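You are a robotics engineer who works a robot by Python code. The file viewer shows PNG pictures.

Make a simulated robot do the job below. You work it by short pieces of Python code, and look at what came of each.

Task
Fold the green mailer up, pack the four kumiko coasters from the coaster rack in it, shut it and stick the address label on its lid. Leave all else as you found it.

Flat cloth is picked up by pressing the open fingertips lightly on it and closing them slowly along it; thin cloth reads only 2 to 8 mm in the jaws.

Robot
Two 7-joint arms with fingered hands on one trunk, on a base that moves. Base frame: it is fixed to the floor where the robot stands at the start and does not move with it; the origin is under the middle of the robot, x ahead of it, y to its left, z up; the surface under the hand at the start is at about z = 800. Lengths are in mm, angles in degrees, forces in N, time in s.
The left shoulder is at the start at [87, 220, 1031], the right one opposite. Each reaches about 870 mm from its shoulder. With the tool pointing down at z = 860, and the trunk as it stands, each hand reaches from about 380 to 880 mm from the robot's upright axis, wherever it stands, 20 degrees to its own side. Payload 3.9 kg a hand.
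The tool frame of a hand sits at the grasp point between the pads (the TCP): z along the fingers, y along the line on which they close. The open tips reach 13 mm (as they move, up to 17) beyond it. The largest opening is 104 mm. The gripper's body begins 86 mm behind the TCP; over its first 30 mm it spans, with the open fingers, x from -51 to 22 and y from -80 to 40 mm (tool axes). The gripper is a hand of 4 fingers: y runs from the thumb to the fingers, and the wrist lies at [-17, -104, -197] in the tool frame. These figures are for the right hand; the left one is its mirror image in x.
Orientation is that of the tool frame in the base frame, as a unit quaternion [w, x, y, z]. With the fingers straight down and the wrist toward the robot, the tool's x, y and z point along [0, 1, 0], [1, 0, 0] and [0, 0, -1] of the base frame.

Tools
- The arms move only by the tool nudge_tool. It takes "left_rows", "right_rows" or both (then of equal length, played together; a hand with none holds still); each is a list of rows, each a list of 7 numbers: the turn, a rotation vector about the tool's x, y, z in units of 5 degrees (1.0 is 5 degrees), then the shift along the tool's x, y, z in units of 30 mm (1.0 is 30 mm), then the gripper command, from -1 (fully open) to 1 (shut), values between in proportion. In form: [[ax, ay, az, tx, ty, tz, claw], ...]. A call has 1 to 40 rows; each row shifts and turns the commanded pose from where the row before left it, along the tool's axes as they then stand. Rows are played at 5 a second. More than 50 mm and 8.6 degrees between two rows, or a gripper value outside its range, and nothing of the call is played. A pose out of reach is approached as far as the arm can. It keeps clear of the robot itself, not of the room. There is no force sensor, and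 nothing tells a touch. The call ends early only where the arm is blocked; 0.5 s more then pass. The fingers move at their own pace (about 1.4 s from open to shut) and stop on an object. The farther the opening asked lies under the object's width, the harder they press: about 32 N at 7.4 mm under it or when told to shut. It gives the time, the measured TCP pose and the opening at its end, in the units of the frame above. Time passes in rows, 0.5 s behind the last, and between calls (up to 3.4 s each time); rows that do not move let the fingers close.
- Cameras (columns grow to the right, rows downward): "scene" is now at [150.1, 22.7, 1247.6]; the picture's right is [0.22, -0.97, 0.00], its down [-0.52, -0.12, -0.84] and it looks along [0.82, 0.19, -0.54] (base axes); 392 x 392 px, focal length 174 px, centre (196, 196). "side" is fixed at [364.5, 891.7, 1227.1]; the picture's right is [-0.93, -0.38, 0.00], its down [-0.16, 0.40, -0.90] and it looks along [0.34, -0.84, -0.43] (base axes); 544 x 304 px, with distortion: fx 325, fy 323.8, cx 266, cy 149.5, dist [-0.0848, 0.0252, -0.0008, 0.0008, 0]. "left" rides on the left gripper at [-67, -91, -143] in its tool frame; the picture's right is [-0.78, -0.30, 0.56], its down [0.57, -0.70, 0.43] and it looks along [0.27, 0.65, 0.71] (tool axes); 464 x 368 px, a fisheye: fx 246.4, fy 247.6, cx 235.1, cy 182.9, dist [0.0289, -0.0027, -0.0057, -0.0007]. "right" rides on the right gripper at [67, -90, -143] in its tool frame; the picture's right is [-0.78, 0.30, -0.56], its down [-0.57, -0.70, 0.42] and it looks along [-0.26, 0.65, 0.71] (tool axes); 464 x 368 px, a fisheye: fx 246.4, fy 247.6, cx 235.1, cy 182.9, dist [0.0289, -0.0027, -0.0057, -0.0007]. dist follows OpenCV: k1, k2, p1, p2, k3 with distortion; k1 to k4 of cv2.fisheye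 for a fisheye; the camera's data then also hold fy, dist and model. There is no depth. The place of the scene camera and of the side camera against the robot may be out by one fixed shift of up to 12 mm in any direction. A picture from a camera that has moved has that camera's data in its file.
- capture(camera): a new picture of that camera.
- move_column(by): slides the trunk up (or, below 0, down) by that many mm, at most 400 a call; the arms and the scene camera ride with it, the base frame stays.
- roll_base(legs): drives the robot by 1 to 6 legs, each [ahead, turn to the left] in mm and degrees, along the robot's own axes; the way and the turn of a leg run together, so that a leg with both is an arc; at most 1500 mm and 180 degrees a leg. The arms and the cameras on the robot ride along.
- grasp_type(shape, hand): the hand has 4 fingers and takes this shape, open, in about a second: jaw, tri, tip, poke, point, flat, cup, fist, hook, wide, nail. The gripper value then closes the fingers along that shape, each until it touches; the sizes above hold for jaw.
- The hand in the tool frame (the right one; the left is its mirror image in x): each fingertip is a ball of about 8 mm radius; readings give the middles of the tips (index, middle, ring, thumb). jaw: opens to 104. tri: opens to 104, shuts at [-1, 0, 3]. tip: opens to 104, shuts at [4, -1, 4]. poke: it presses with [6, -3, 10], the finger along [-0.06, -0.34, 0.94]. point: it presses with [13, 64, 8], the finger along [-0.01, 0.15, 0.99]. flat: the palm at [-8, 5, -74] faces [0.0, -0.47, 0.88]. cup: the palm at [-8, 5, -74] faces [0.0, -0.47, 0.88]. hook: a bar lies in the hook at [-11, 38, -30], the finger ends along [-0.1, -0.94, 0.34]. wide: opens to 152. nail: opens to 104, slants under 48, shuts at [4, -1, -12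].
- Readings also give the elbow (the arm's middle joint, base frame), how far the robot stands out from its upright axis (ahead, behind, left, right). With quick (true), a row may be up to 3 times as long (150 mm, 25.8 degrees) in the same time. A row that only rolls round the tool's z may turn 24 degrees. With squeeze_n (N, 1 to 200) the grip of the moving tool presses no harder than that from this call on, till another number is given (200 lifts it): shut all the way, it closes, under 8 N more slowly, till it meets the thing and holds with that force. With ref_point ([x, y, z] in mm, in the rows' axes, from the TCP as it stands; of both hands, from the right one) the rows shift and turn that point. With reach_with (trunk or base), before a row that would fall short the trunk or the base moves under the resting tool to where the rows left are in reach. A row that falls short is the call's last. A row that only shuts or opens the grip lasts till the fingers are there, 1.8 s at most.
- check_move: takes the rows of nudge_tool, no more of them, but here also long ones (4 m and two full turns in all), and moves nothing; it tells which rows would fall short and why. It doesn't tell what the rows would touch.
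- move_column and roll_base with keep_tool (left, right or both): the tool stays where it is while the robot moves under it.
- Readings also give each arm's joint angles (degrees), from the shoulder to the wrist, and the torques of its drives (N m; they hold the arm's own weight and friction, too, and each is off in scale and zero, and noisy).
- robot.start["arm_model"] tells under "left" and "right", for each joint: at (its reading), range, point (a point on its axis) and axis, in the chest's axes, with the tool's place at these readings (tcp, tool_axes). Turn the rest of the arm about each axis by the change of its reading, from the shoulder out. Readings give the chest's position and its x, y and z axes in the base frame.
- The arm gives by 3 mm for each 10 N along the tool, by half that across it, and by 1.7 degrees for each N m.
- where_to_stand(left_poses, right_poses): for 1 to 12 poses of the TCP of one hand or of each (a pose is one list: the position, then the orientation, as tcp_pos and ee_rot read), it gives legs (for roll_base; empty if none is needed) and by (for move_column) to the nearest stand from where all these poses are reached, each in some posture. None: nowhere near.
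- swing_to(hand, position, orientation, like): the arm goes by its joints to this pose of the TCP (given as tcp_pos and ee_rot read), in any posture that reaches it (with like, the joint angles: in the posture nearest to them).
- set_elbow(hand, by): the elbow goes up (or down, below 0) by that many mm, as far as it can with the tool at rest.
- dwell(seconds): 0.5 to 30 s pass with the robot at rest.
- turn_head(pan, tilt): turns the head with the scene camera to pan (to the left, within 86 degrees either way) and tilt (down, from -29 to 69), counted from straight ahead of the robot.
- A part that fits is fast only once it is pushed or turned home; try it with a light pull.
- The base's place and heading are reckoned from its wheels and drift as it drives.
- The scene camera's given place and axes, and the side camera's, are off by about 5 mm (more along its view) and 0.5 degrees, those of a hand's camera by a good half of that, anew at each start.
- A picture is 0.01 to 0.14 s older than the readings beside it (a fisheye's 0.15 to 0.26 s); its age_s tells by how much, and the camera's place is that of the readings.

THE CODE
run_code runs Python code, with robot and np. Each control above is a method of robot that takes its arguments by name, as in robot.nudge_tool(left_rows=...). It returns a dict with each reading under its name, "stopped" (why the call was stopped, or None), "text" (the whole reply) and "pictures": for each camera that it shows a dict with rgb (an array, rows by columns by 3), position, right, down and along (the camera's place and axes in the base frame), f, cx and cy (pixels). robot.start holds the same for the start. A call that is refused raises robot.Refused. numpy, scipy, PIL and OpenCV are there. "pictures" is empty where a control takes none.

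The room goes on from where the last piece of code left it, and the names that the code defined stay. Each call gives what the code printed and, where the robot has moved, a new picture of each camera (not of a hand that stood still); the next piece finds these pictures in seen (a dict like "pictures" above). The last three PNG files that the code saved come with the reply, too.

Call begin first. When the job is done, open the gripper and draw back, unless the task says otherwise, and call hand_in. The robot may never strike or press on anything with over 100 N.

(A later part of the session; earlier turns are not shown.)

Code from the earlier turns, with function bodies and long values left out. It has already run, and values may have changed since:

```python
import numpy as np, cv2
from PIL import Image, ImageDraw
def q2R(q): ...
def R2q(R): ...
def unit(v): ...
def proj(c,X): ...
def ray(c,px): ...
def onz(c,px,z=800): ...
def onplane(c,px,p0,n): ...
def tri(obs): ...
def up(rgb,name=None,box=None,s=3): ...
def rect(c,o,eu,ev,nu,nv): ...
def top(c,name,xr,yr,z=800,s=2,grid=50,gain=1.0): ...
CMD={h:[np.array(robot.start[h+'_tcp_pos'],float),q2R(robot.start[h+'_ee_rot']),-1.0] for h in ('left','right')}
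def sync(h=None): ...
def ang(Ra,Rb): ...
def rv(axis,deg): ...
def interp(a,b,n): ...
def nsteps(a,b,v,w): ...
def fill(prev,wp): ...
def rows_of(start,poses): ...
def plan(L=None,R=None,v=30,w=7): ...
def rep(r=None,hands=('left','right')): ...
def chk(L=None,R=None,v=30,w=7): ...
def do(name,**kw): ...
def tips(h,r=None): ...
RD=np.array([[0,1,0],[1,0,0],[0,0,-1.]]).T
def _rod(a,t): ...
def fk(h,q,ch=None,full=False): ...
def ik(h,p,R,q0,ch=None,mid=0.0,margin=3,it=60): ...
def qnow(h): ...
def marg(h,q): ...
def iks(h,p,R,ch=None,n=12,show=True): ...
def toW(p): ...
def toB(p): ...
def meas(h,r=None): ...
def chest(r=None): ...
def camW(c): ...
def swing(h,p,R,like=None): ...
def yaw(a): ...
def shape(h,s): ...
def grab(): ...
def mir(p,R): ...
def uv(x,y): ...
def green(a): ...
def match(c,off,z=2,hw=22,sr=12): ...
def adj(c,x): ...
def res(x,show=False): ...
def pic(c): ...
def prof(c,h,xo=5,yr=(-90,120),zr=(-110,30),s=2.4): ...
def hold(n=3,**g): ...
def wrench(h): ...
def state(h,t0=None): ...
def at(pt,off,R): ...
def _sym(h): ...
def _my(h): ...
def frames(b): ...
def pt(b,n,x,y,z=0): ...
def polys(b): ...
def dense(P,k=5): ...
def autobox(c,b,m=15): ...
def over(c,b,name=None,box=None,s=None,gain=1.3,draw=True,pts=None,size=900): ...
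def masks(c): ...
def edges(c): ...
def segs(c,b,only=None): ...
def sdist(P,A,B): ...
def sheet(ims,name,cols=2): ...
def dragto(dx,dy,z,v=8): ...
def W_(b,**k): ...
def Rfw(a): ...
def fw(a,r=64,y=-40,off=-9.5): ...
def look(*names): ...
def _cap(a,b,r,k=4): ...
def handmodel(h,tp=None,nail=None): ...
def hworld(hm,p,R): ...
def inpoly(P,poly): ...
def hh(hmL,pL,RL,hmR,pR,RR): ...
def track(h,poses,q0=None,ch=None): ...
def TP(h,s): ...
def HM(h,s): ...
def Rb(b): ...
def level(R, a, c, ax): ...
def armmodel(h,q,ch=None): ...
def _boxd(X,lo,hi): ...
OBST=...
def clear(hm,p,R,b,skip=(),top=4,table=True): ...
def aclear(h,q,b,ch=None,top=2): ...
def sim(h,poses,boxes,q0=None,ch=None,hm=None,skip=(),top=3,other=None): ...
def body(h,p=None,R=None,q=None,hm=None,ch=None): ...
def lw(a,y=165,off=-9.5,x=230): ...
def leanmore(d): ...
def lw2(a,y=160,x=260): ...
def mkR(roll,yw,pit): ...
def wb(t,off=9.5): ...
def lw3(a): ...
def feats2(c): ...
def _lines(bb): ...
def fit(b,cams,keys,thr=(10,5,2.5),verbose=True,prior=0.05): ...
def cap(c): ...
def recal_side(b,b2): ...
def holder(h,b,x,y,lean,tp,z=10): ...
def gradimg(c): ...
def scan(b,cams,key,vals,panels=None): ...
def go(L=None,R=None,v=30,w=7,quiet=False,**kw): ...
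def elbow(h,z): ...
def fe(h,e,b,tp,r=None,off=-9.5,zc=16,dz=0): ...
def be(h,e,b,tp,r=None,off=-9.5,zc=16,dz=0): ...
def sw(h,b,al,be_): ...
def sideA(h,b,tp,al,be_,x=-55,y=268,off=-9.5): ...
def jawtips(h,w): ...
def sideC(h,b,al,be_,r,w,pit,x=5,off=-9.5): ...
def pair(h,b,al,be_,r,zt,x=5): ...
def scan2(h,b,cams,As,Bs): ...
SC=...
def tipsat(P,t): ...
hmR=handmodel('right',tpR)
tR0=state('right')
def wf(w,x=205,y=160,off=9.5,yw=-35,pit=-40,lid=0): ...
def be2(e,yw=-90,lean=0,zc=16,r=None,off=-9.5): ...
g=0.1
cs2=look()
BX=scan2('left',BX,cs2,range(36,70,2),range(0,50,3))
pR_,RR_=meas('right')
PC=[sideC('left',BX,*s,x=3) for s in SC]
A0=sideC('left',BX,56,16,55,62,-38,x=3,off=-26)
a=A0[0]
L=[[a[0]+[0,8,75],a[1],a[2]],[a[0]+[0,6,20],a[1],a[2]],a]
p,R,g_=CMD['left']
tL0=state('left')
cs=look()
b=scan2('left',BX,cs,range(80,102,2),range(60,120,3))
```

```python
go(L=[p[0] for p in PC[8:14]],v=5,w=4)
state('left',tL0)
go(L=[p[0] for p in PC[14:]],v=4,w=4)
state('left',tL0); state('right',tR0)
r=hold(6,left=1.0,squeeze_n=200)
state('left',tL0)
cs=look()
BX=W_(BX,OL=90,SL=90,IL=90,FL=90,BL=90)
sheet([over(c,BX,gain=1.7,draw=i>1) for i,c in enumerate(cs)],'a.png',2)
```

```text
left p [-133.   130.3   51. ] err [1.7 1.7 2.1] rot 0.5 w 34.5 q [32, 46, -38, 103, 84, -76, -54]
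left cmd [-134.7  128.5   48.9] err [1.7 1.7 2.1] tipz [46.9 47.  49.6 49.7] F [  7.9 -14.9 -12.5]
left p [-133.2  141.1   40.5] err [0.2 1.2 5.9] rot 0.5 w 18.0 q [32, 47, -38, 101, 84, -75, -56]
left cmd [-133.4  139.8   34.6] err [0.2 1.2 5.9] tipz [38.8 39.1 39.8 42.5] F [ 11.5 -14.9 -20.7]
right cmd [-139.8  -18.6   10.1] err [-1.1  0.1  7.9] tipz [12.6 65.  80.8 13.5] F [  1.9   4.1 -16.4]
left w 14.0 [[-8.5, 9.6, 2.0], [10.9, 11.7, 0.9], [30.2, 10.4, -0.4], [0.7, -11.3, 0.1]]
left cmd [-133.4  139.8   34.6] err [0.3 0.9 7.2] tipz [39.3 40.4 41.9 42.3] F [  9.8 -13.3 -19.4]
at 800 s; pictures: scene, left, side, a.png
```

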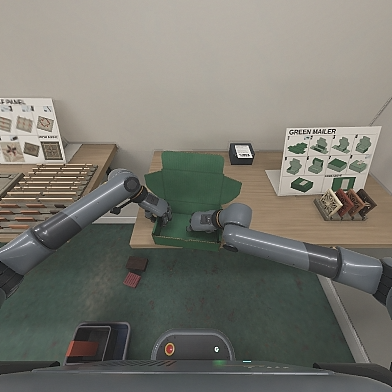

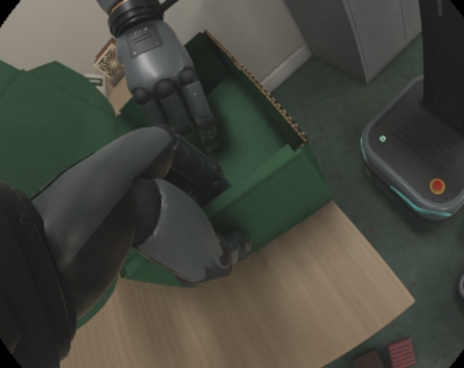

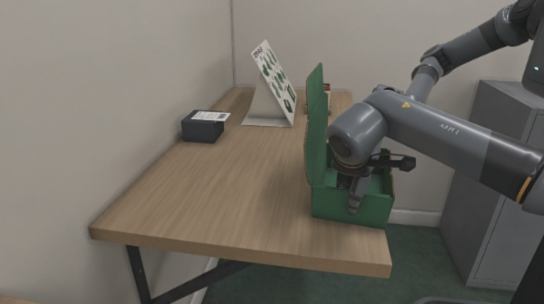

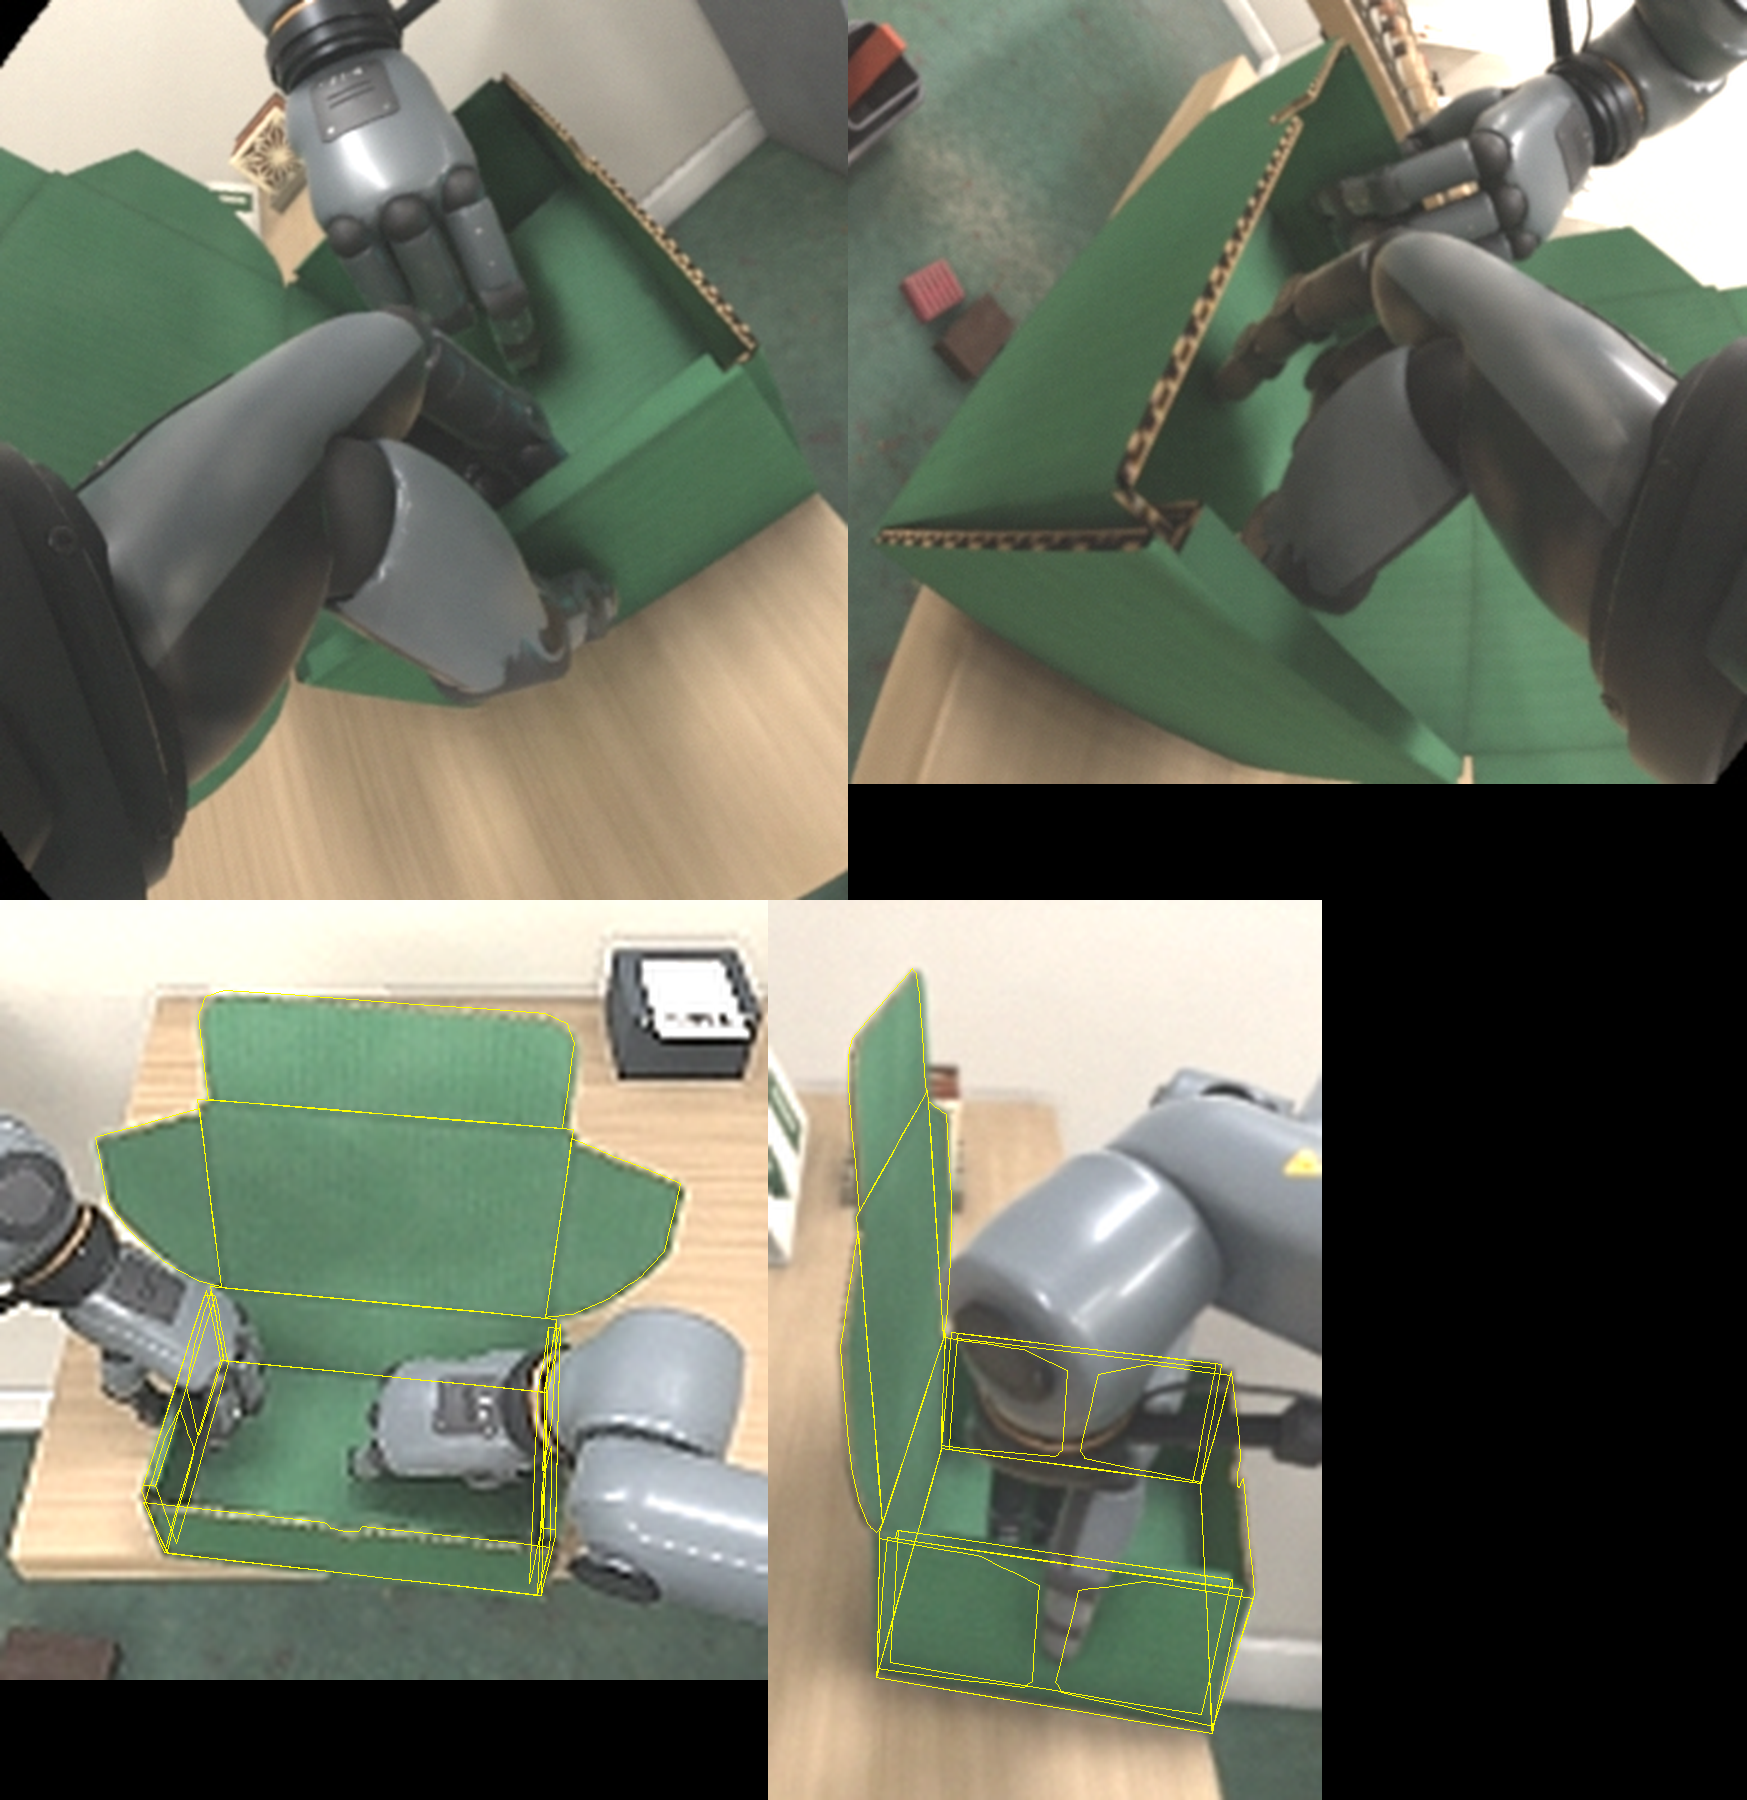

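```python
p,R,g=CMD['left']
hold(3,left=1-2*30/104); state('left',tL0)
csA=cap('right')
go(L=[[p+[0,0,-6],R,1-2*30/104]],v=5); state('left',tL0)
r=hold(6,left=1.0,squeeze_n=200); state('left',tL0)
csB=cap('right')
hold(3,left=1-2*40/104)
go(L=[[p+[0,0,90],R,1-2*40/104]],v=15)
cs=look()
def crop(c,box,size=900,gain=1.8):
    x0,y0,x1,y1=box; im=Image.fromarray(np.clip(c['rgb'][y0:y1,x0:x1].astype(float)*gain,0,255).astype('uint8'))
    s=size/max(x1-x0,y1-y0); return im.resize((int((x1-x0)*s),int((y1-y0)*s)),Image.BICUBIC)
sheet([crop(csA,(200,20,380,200),600),crop(csB,(200,20,380,200),600),crop(cs[1],(200,20,380,200),600),crop(cs[0],(120,40,400,320),600),crop(cs[2],(135,170,235,270),600),crop(cs[3],(300,130,400,230),600)],'a.png',3)
```

```text
left w 29.8 [[-8.8, 22.0, 3.8], [11.0, 22.2, 4.1], [31.1, 23.1, -0.5], [-0.4, -23.8, 2.5]]
left cmd [-133.4  139.8   34.6] err [-0.6 -0.9  0.4] tipz [30.1 29.8 34.4 33.7] F [ 7.2 -6.8 -6.2]
left p [-133.   138.8   28.6] err [ 0.4 -1.1  0. ] rot 0.3 w 30.4 q [31, 46, -39, 100, 83, -74, -56]
left cmd [-133.4  139.8   28.6] err [ 0.4 -1.1  0. ] tipz [22.8 23.3 28.  27.3] F [ 6.3 -6.4 -5.8]
left w 4.3 [[-6.5, 8.0, 2.6], [10.7, 9.0, 2.8], [30.0, 8.1, 0.3], [0.0, -11.9, 1.8]]
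left cmd [-133.4  139.8   28.6] err [-0.4 -1.7 -0.7] tipz [24.9 24.7 27.3 26.7] F [ 9.6 -8.6 -7.9]
left w 39.8 [[-9.0, 26.8, 3.7], [10.9, 26.8, 4.2], [32.9, 28.3, -0.6], [-0.2, -29.0, 2.9]]
left p [-134.   140.4  125.6] err [-0.6  0.6  1. ] rot 0.3 w 39.8 q [36, 50, -32, 108, 89, -82, -49]
at 809 s; pictures: scene, left, side, a.png
```

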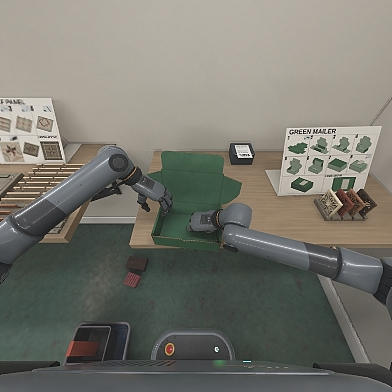

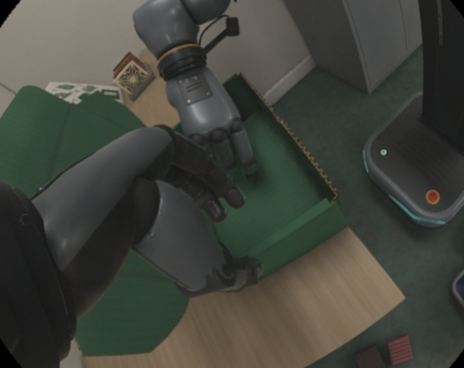

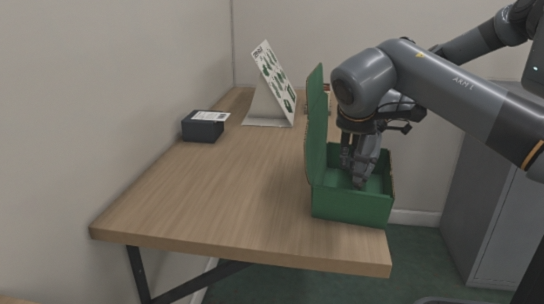

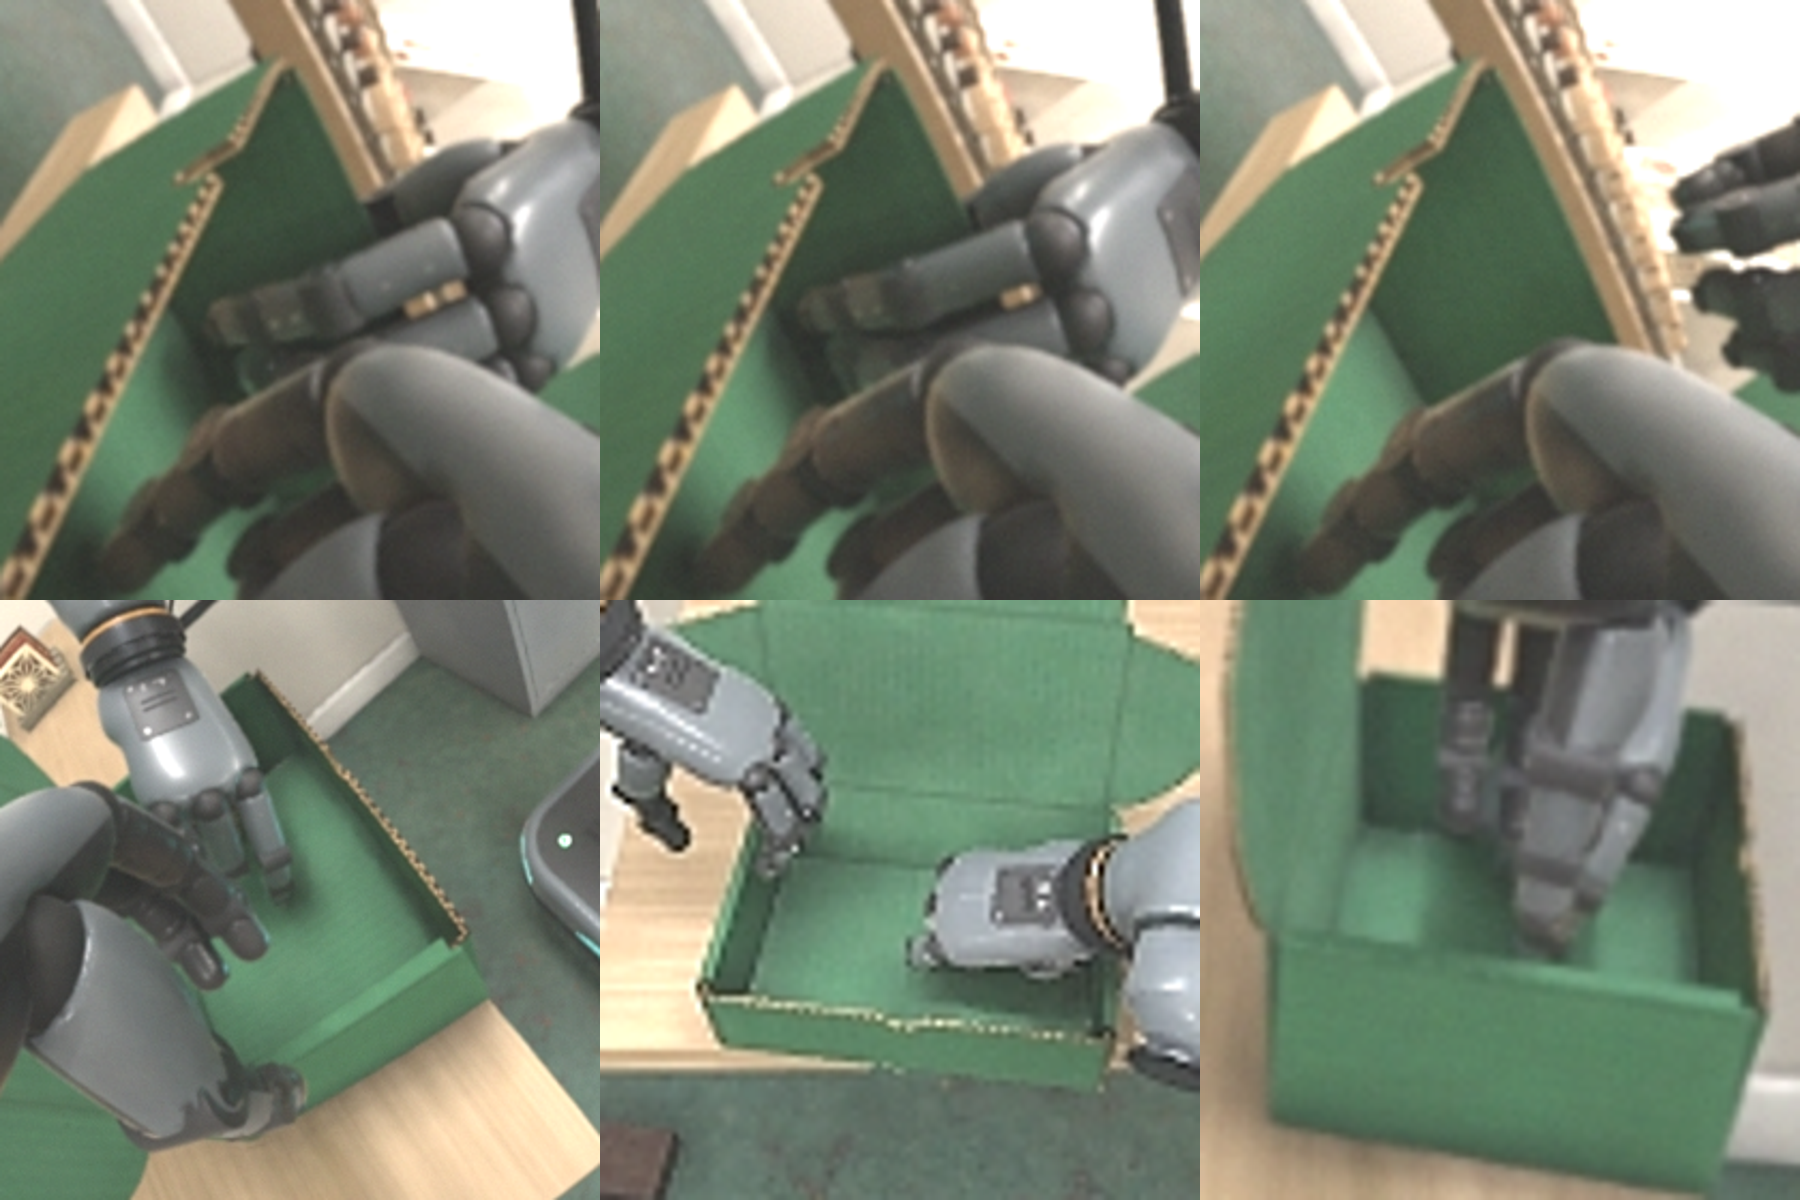

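```python
p,R,g=CMD['right']
go(R=[[p+[0,0,14],R,g]],v=8)
go(R=[[p+[0,8,60],R,g],[p+[0,0,135],R,g]],v=20)
GR=sideC('right',BX,90,180,50,10,3,x=3)[0]; GL=sideC('left',BX,90,180,50,10,3,x=3)[0]
go(R=[[GR[0]+[0,0,95],GR[1],g]],v=20)
shape('right','jaw'); do('dwell',seconds=0.8)
g40=1-2*40/104
hold(3,right=g40)
cs=look()
b=fit(BX,cs,['x','y','yaw','F','B','lid','WL','WR'])
sheet([over(c,b,gain=1.6) for c in cs],'a.png',2)
```

```text
right p [-140.1  -19.6   25.1] err [-0.4 -1.   1. ] rot 0.2 w 60.8 q [34, 52, -66, 116, 41, -38, -17]
right p [-141.   -19.9  146.8] err [-1.3 -1.3  1.7] rot 0.2 w 62.8 q [44, 60, -58, 129, 54, -47, -13]
right p [-159.8  -91.3  128.1] err [-0.7 -0.3 -1.5] rot 0.3 w 62.8 q [48, 66, -54, 121, 90, -57, -26]
right jaw [[11.9, 54.7, 3.5], [-11.1, 53.9, 3.6], [-34.0, 50.5, 3.0], [0.2, -58.3, 1.8]]
right w 39.7 [[9.3, 26.6, 3.9], [-11.0, 28.2, 3.9], [-31.6, 28.2, 0.8], [0.2, -28.2, 2.5]]
{'x': -132.8, 'y': 22.4, 'yaw': -6.9, 'F': 80.3, 'B': 93.5, 'lid': -11.4, 'WL': 2.7, 'WR': -5.6} n [324, 256, 214, 200] cost 212
at 817 s; pictures: scene, right, side, a.png
```

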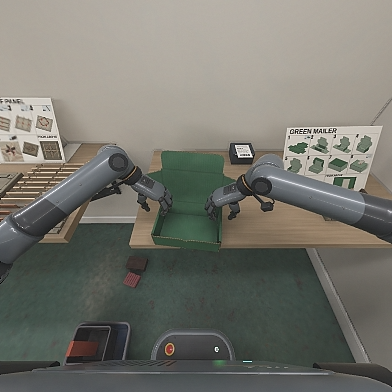

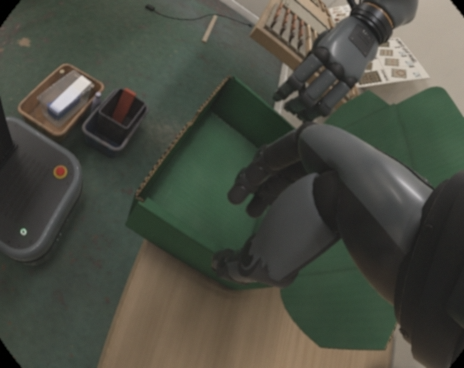

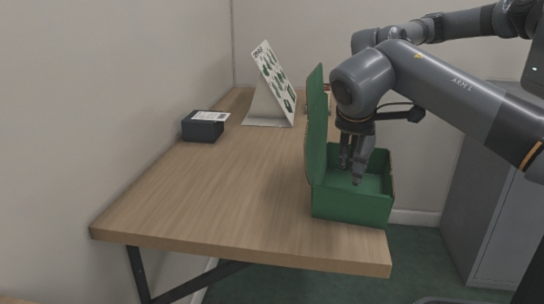

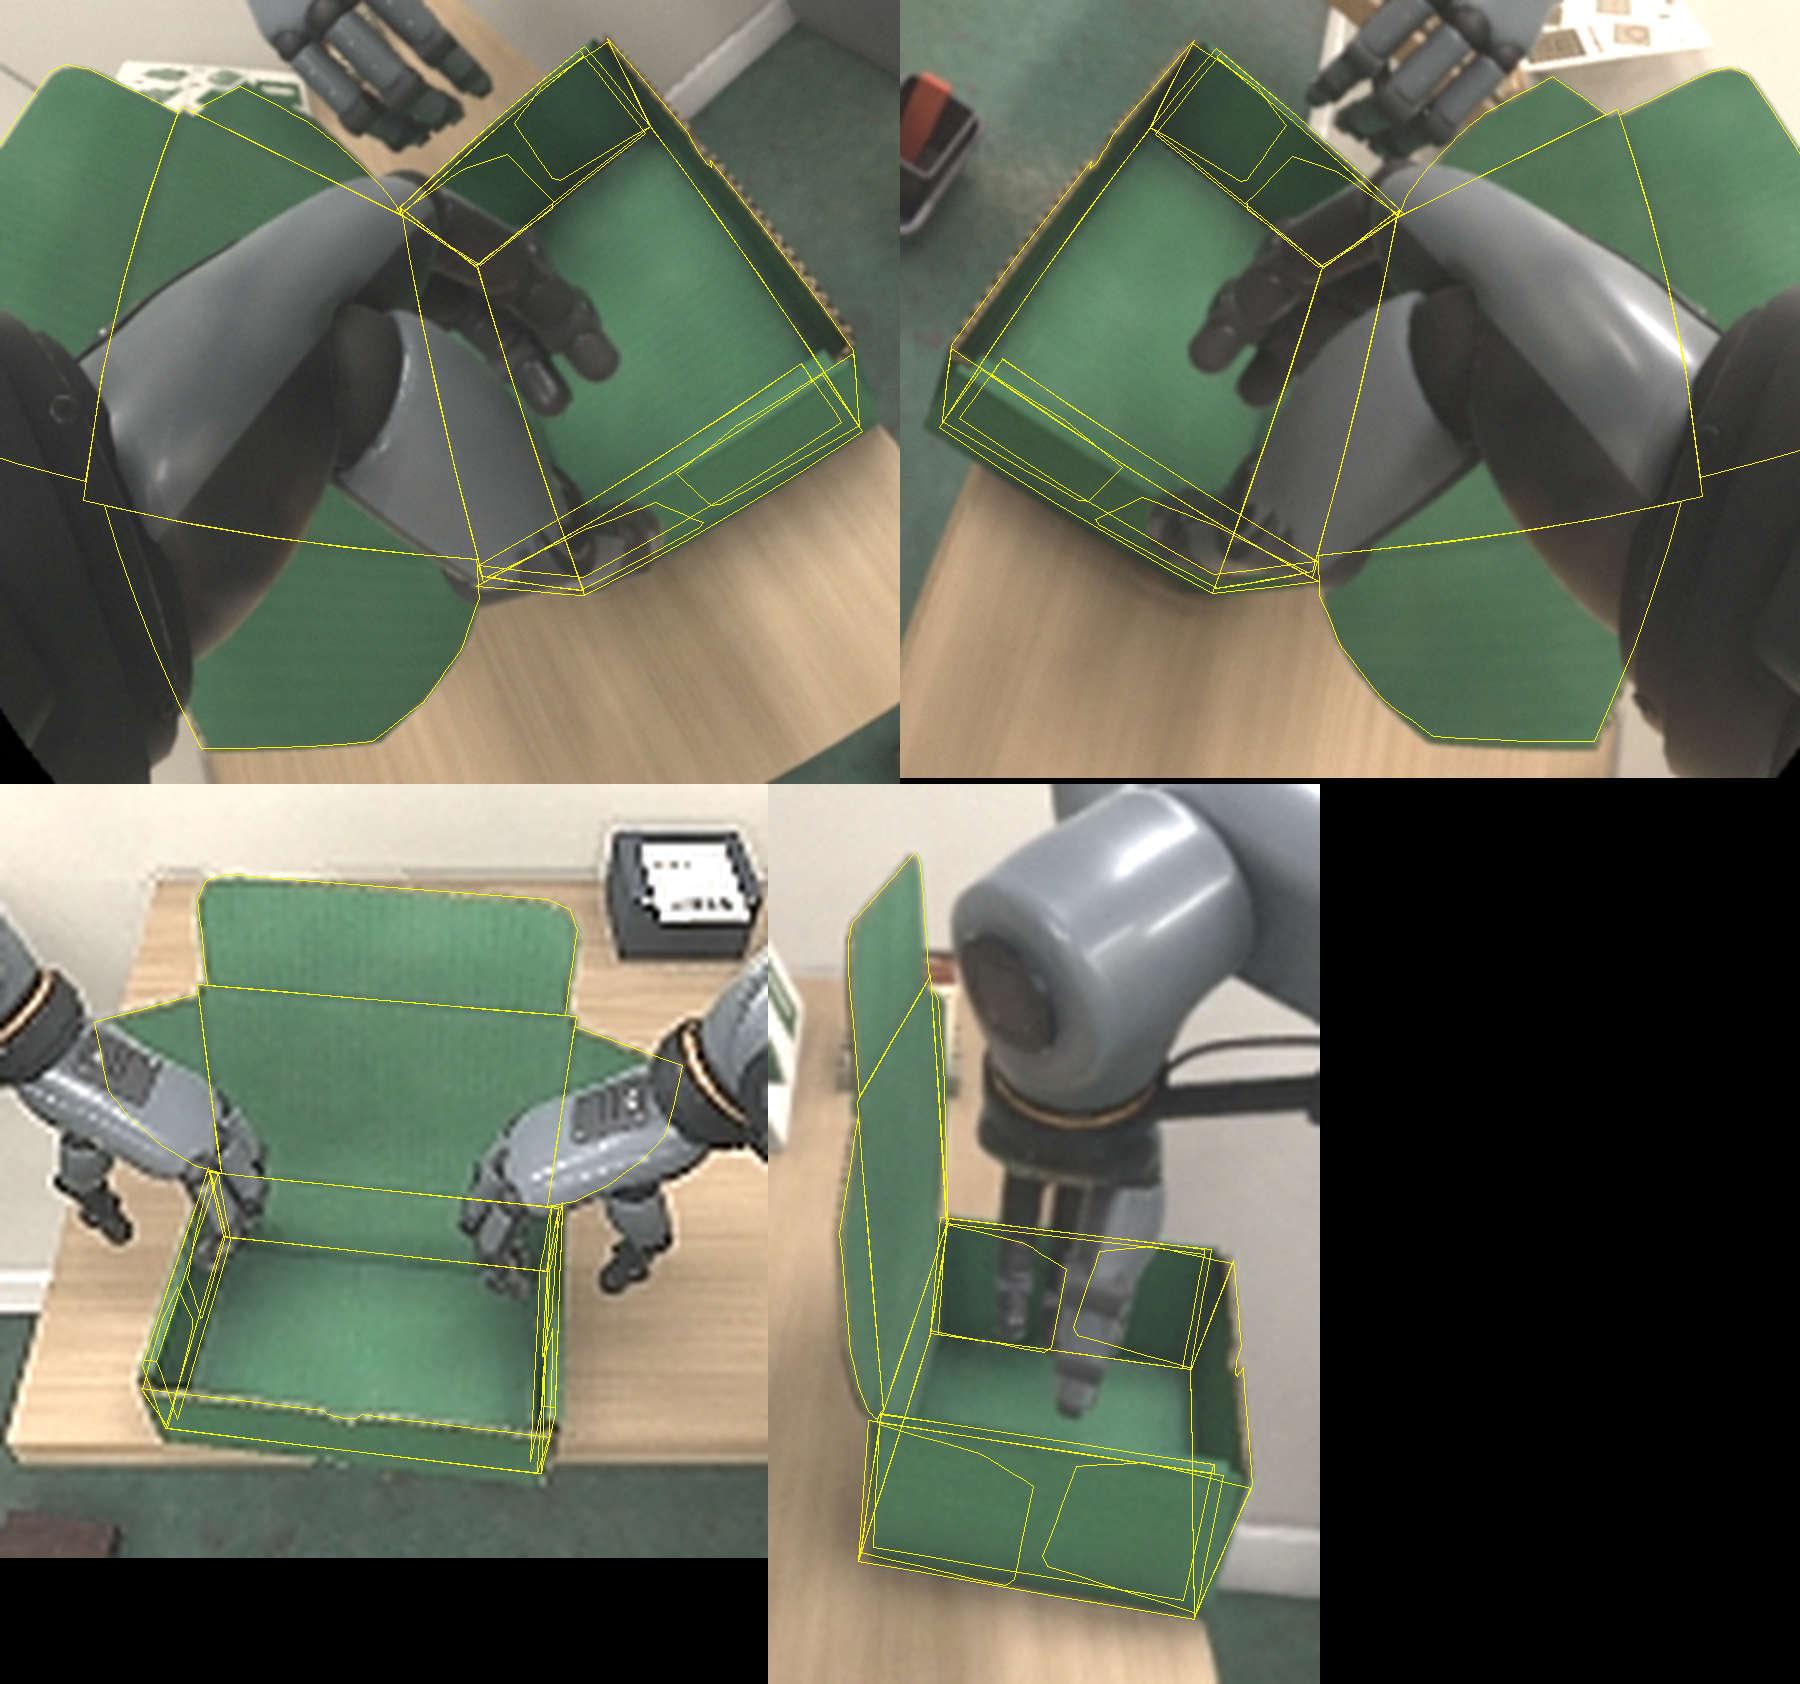

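```python
def grip(h,b,dz=0):
    P=sideC(h,b,90,180,50,10,3,x=3)[0]; return [P[0]+[0,0,dz-4],P[1]]
go(L=[grip('left',BX)+[g40]],R=[grip('right',BX)+[g40]],v=15)
r=hold(6,left=1.0,right=1.0,squeeze_n=200)
B1=W_(BX,x=-80,y=-10,yaw=0)
def lerpb(a,b,t): return W_(a,**{k:a[k]+(b[k]-a[k])*t for k in ('x','y','yaw')})
path=[(0,5),(0.25,5),(0.5,5),(0.75,5),(1,5),(1,0)]
go(L=[grip('left',lerpb(BX,B1,t),z)+[1] for t,z in path],R=[grip('right',lerpb(BX,B1,t),z)+[1] for t,z in path],v=8)
hold(3,left=g40,right=g40)
BX=B1
go(L=[grip('left',BX,110)+[g40]],R=[grip('right',BX,110)+[g40]],v=20)
cs=look()
sheet([over(c,BX,gain=1.6) for c in cs],'a.png',2)
```

```text
left p [-133.3  138.6   29.5] err [ 0.1 -1.2 -1.1] rot 0.3 w 39.8 q [31, 46, -39, 100, 83, -75, -56]
right p [-159.8  -92.4   29.9] err [-0.7 -1.4 -0.7] rot 0.4 w 39.7 q [42, 60, -62, 113, 82, -50, -30]
left w 3.1 [[-8.2, 9.0, 4.6], [10.8, 9.5, 3.3], [30.4, 9.0, 0.4], [0.2, -9.6, 3.2]]
right w 3.9 [[7.3, 8.3, 3.3], [-11.5, 8.1, 3.2], [-30.4, 9.0, 0.1], [0.0, -12.2, 2.3]]
left p [-86.1 105.1  29.6] err [ 1.9 -1.1 -1. ] rot 0.3 w 2.6 q [38, 38, -41, 90, 79, -72, -52]
right p [ -88.5 -127.8   32.6] err [-0.5 -1.6  2. ] rot 0.3 w 3.6 q [48, 53, -58, 93, 96, -59, -53]
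left w 40.5 [[-8.4, 26.8, 3.4], [10.9, 26.7, 4.1], [32.1, 27.8, -0.4], [0.2, -29.1, 2.1]]
right w 40.6 [[9.1, 27.0, 3.8], [-10.6, 28.5, 3.5], [-32.1, 27.3, 1.2], [-0.1, -28.4, 2.8]]
left p [-86.7 107.6 139.3] err [ 1.3  1.5 -1.3] rot 0.2 w 40.5 q [43, 43, -35, 100, 85, -82, -42]
right p [ -89.8 -127.1  143.1] err [-1.8 -0.9  2.5] rot 0.2 w 40.6 q [54, 60, -52, 102, 101, -67, -45]
at 830 s; pictures: scene, right, left, side, a.png
```

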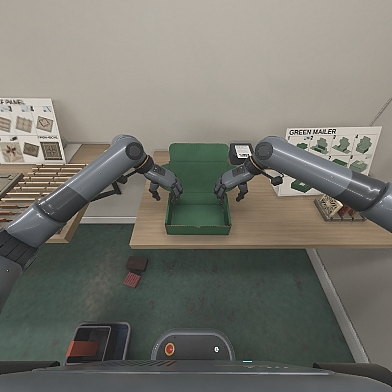

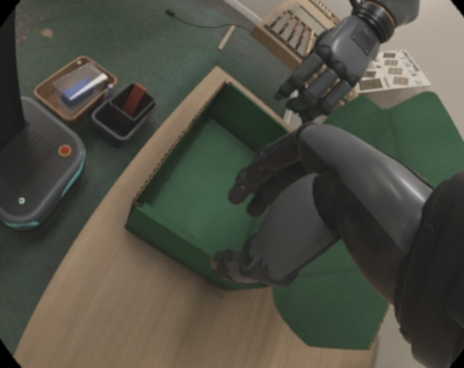

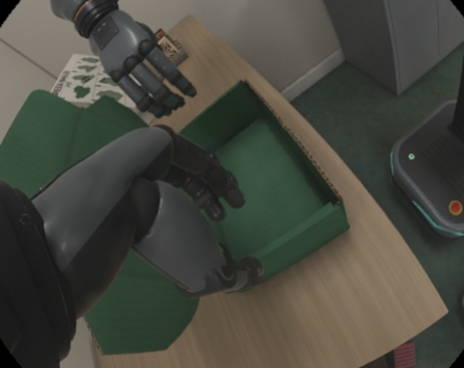

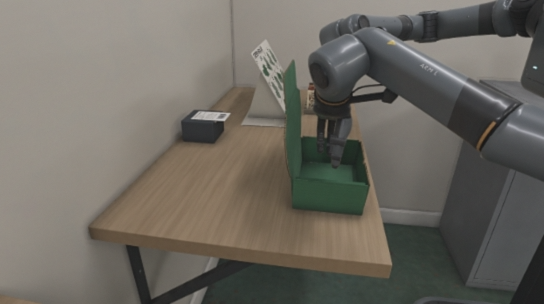

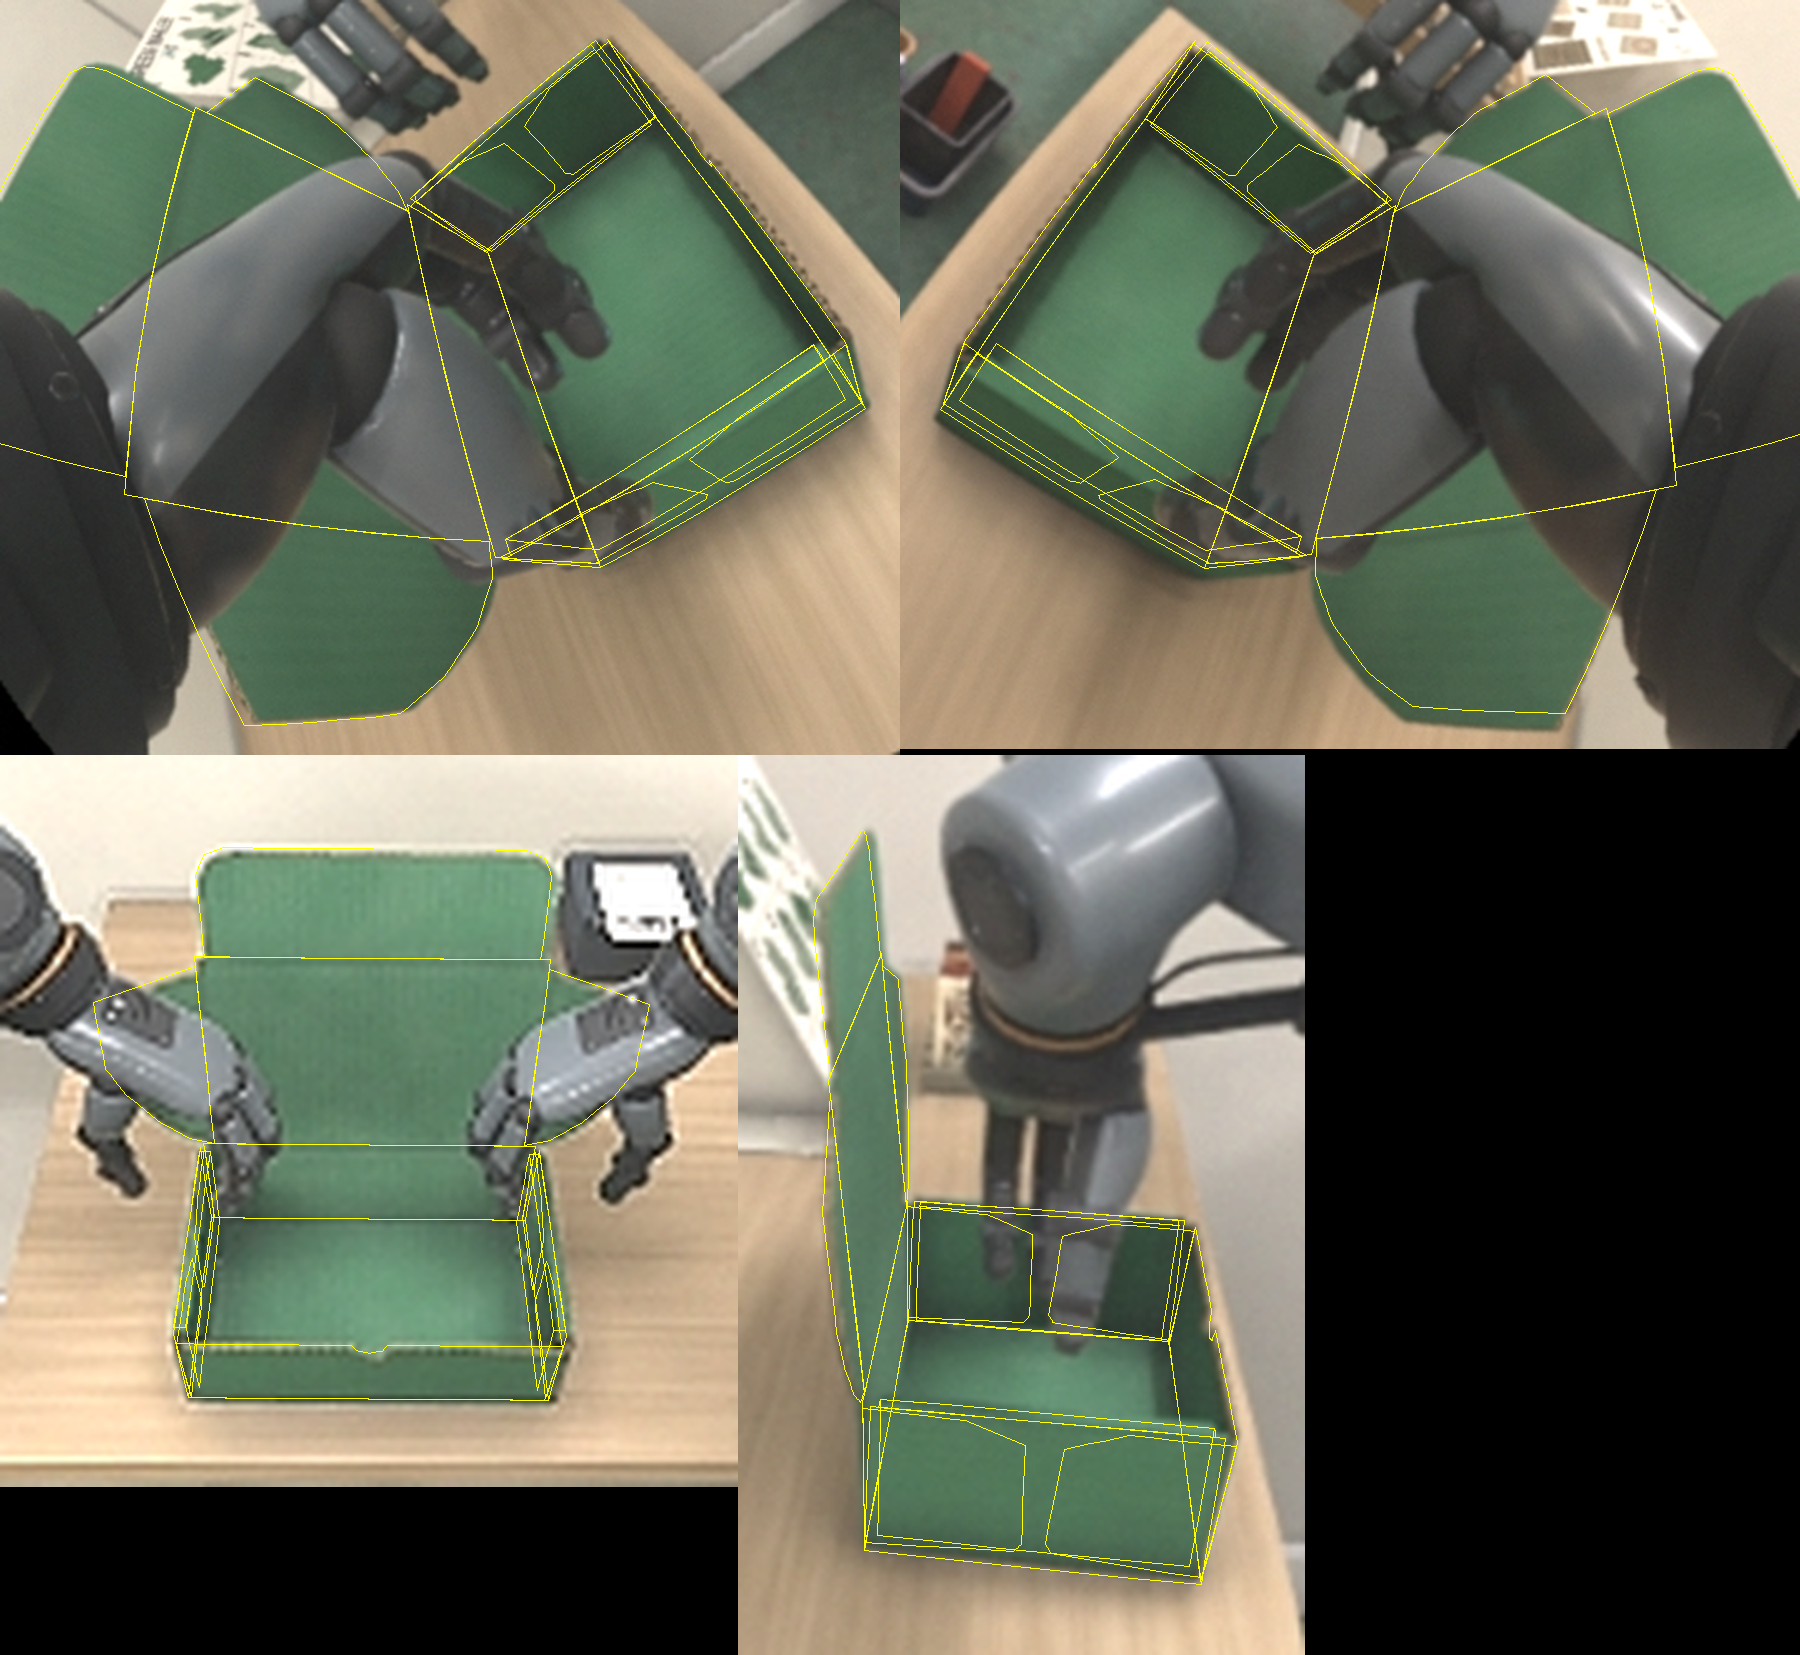

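```python
BX=W_(BX,x=-81,y=-11,yaw=0)
CAMT={'right':np.array([67,-90,-143.]),'left':np.array([-67,-91,-143.])}
def vp(h,cam,R): return np.array(cam,float)-R@CAMT[h]
print(chest()[0].round(0) if isinstance(chest(),tuple) else chest())
V=[(vp('right',[-230,-480,270],yaw(-35)@RD),yaw(-35)@RD),(vp('right',[-300,-620,200],yaw(-15)@rv([0,1,0],-15)@RD),yaw(-15)@rv([0,1,0],-15)@RD)]
for v in V: print(v[0].round(0))
p,R,g=CMD['right']
W1=[np.array([-120,-250,170.]),yaw(50)@RD,-1]; W2=[np.array([-140,-400,170.]),yaw(5)@RD,-1]
sim('right',[W1,W2]+[list(v) for v in V],[BX]*4)
print(OBST)
```

```text
[-646.    3.  415.]
[-195. -587.  127.]
[-198. -717.   85.]
  [34, 90, -41, 122, 94, -45, -11] m21  [('wr-WR', 246), ('wr-T', 264)] [('f2-WR', 78), ('f1-WR', 89), ('t2-WR', 99)] 
  [15, 115, -40, 126, 66, -25, 47] m17  [('wr-rack', 267), ('fore-rack', 299)] [('t2-rack', 121), ('f2-rack', 123), ('t1-rack', 140)] 
  [18, 119, -64, 113, 43, -22, 92] m28  [('wr-rack', 241), ('fore-rack', 260)] [('f0-rack', 62), ('t0-rack', 70), ('f1-rack', 72)] 
  [45, 106, -103, 84, 80, 17, 34] m41  [('fore-table', 223), ('wr-table', 236)] [('f0-rack', 59), ('f1-rack', 64), ('f2-rack', 69)] 
{'table': ((-200, -1150, -35), (420, 252, 0)), 'table2': ((-200, 512, -35), (420, 2500, 0)), 'strips': ((-165, 535, 0), (340, 900, 35)), 'card2': ((330, 700, 0), (420, 1100, 330)), 'rack': ((-90, -760, 0), (25, -545, 115)), 'disp': ((290, -335, 0), (415, -200, 85)), 'wall': ((435, -3000, -800), (600, 3000, 2000)), 'cardA': ((52, -860, 0), (260, -385, 90)), 'cardB': ((105, -860, 90), (260, -385, 180)), 'cardC': ((160, -860, 180), (260, -380, 275))}
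at 830 s; pictures: none, as the robot has not moved
```

```python
p,R,g=CMD['left']
go(L=[[p+[-30,90,50],yaw(-65)@RD,-1]],R=[W1],v=25)
R1=yaw(-5)@rv([0,1,0],-15)@RD
V1=[vp('right',[-260,-480,260],R1),R1,-1]
R2=yaw(-5)@rv([0,1,0],-30)@RD
V2=[vp('right',[-330,-690,170],R2),R2,-1]
print(V1[0],V2[0])
sim('right',[V1,V2],[BX]*2)
go(R=[V1],v=25)
do('turn_head',pan=-42,tilt=38)
c1=cap('right'); cS=cap('scene')
sheet([crop(c1,(0,0,464,368),900,1.3),crop(cS,(120,120,280,280),900,1.2)],'a.png',2)
```

```text
left p [-116.1  193.9  189.1] err [ 1.9 -2.3 -1.5] rot 0.3 w 102.8 q [27, 61, -19, 118, 85, -74, -21]
right p [-120.5 -251.8  170.3] err [-0.5 -1.8  0.3] rot 0.2 w 96.9 q [38, 92, -46, 123, 96, -42, -11]
[-142.36663299 -557.54751518  145.1663209 ] [-186.96582144 -769.76979824   91.15836726]
  [112, 124, -144, 106, 18, -2, 74] m3 UNREACH 84 8 [('fore-rack', 249), ('wr-rack', 259)] [('t1-rack', 34), ('t0-rack', 34), ('t2-rack', 37)] 
  [27, 90, -95, 53, 69, 48, 47] m51  [('fore-table', 207), ('wr-table', 220)] [('t0-rack', 36), ('f0-rack', 40), ('t1-rack', 43)] 
right p [-140.5 -559.7  147.6] err [ 1.9 -2.2  2.4] rot 0.3 w 96.9 q [-25, 64, 20, 108, 60, -41, 9]
at 840 s; pictures: scene, right, left, side, a.png
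```

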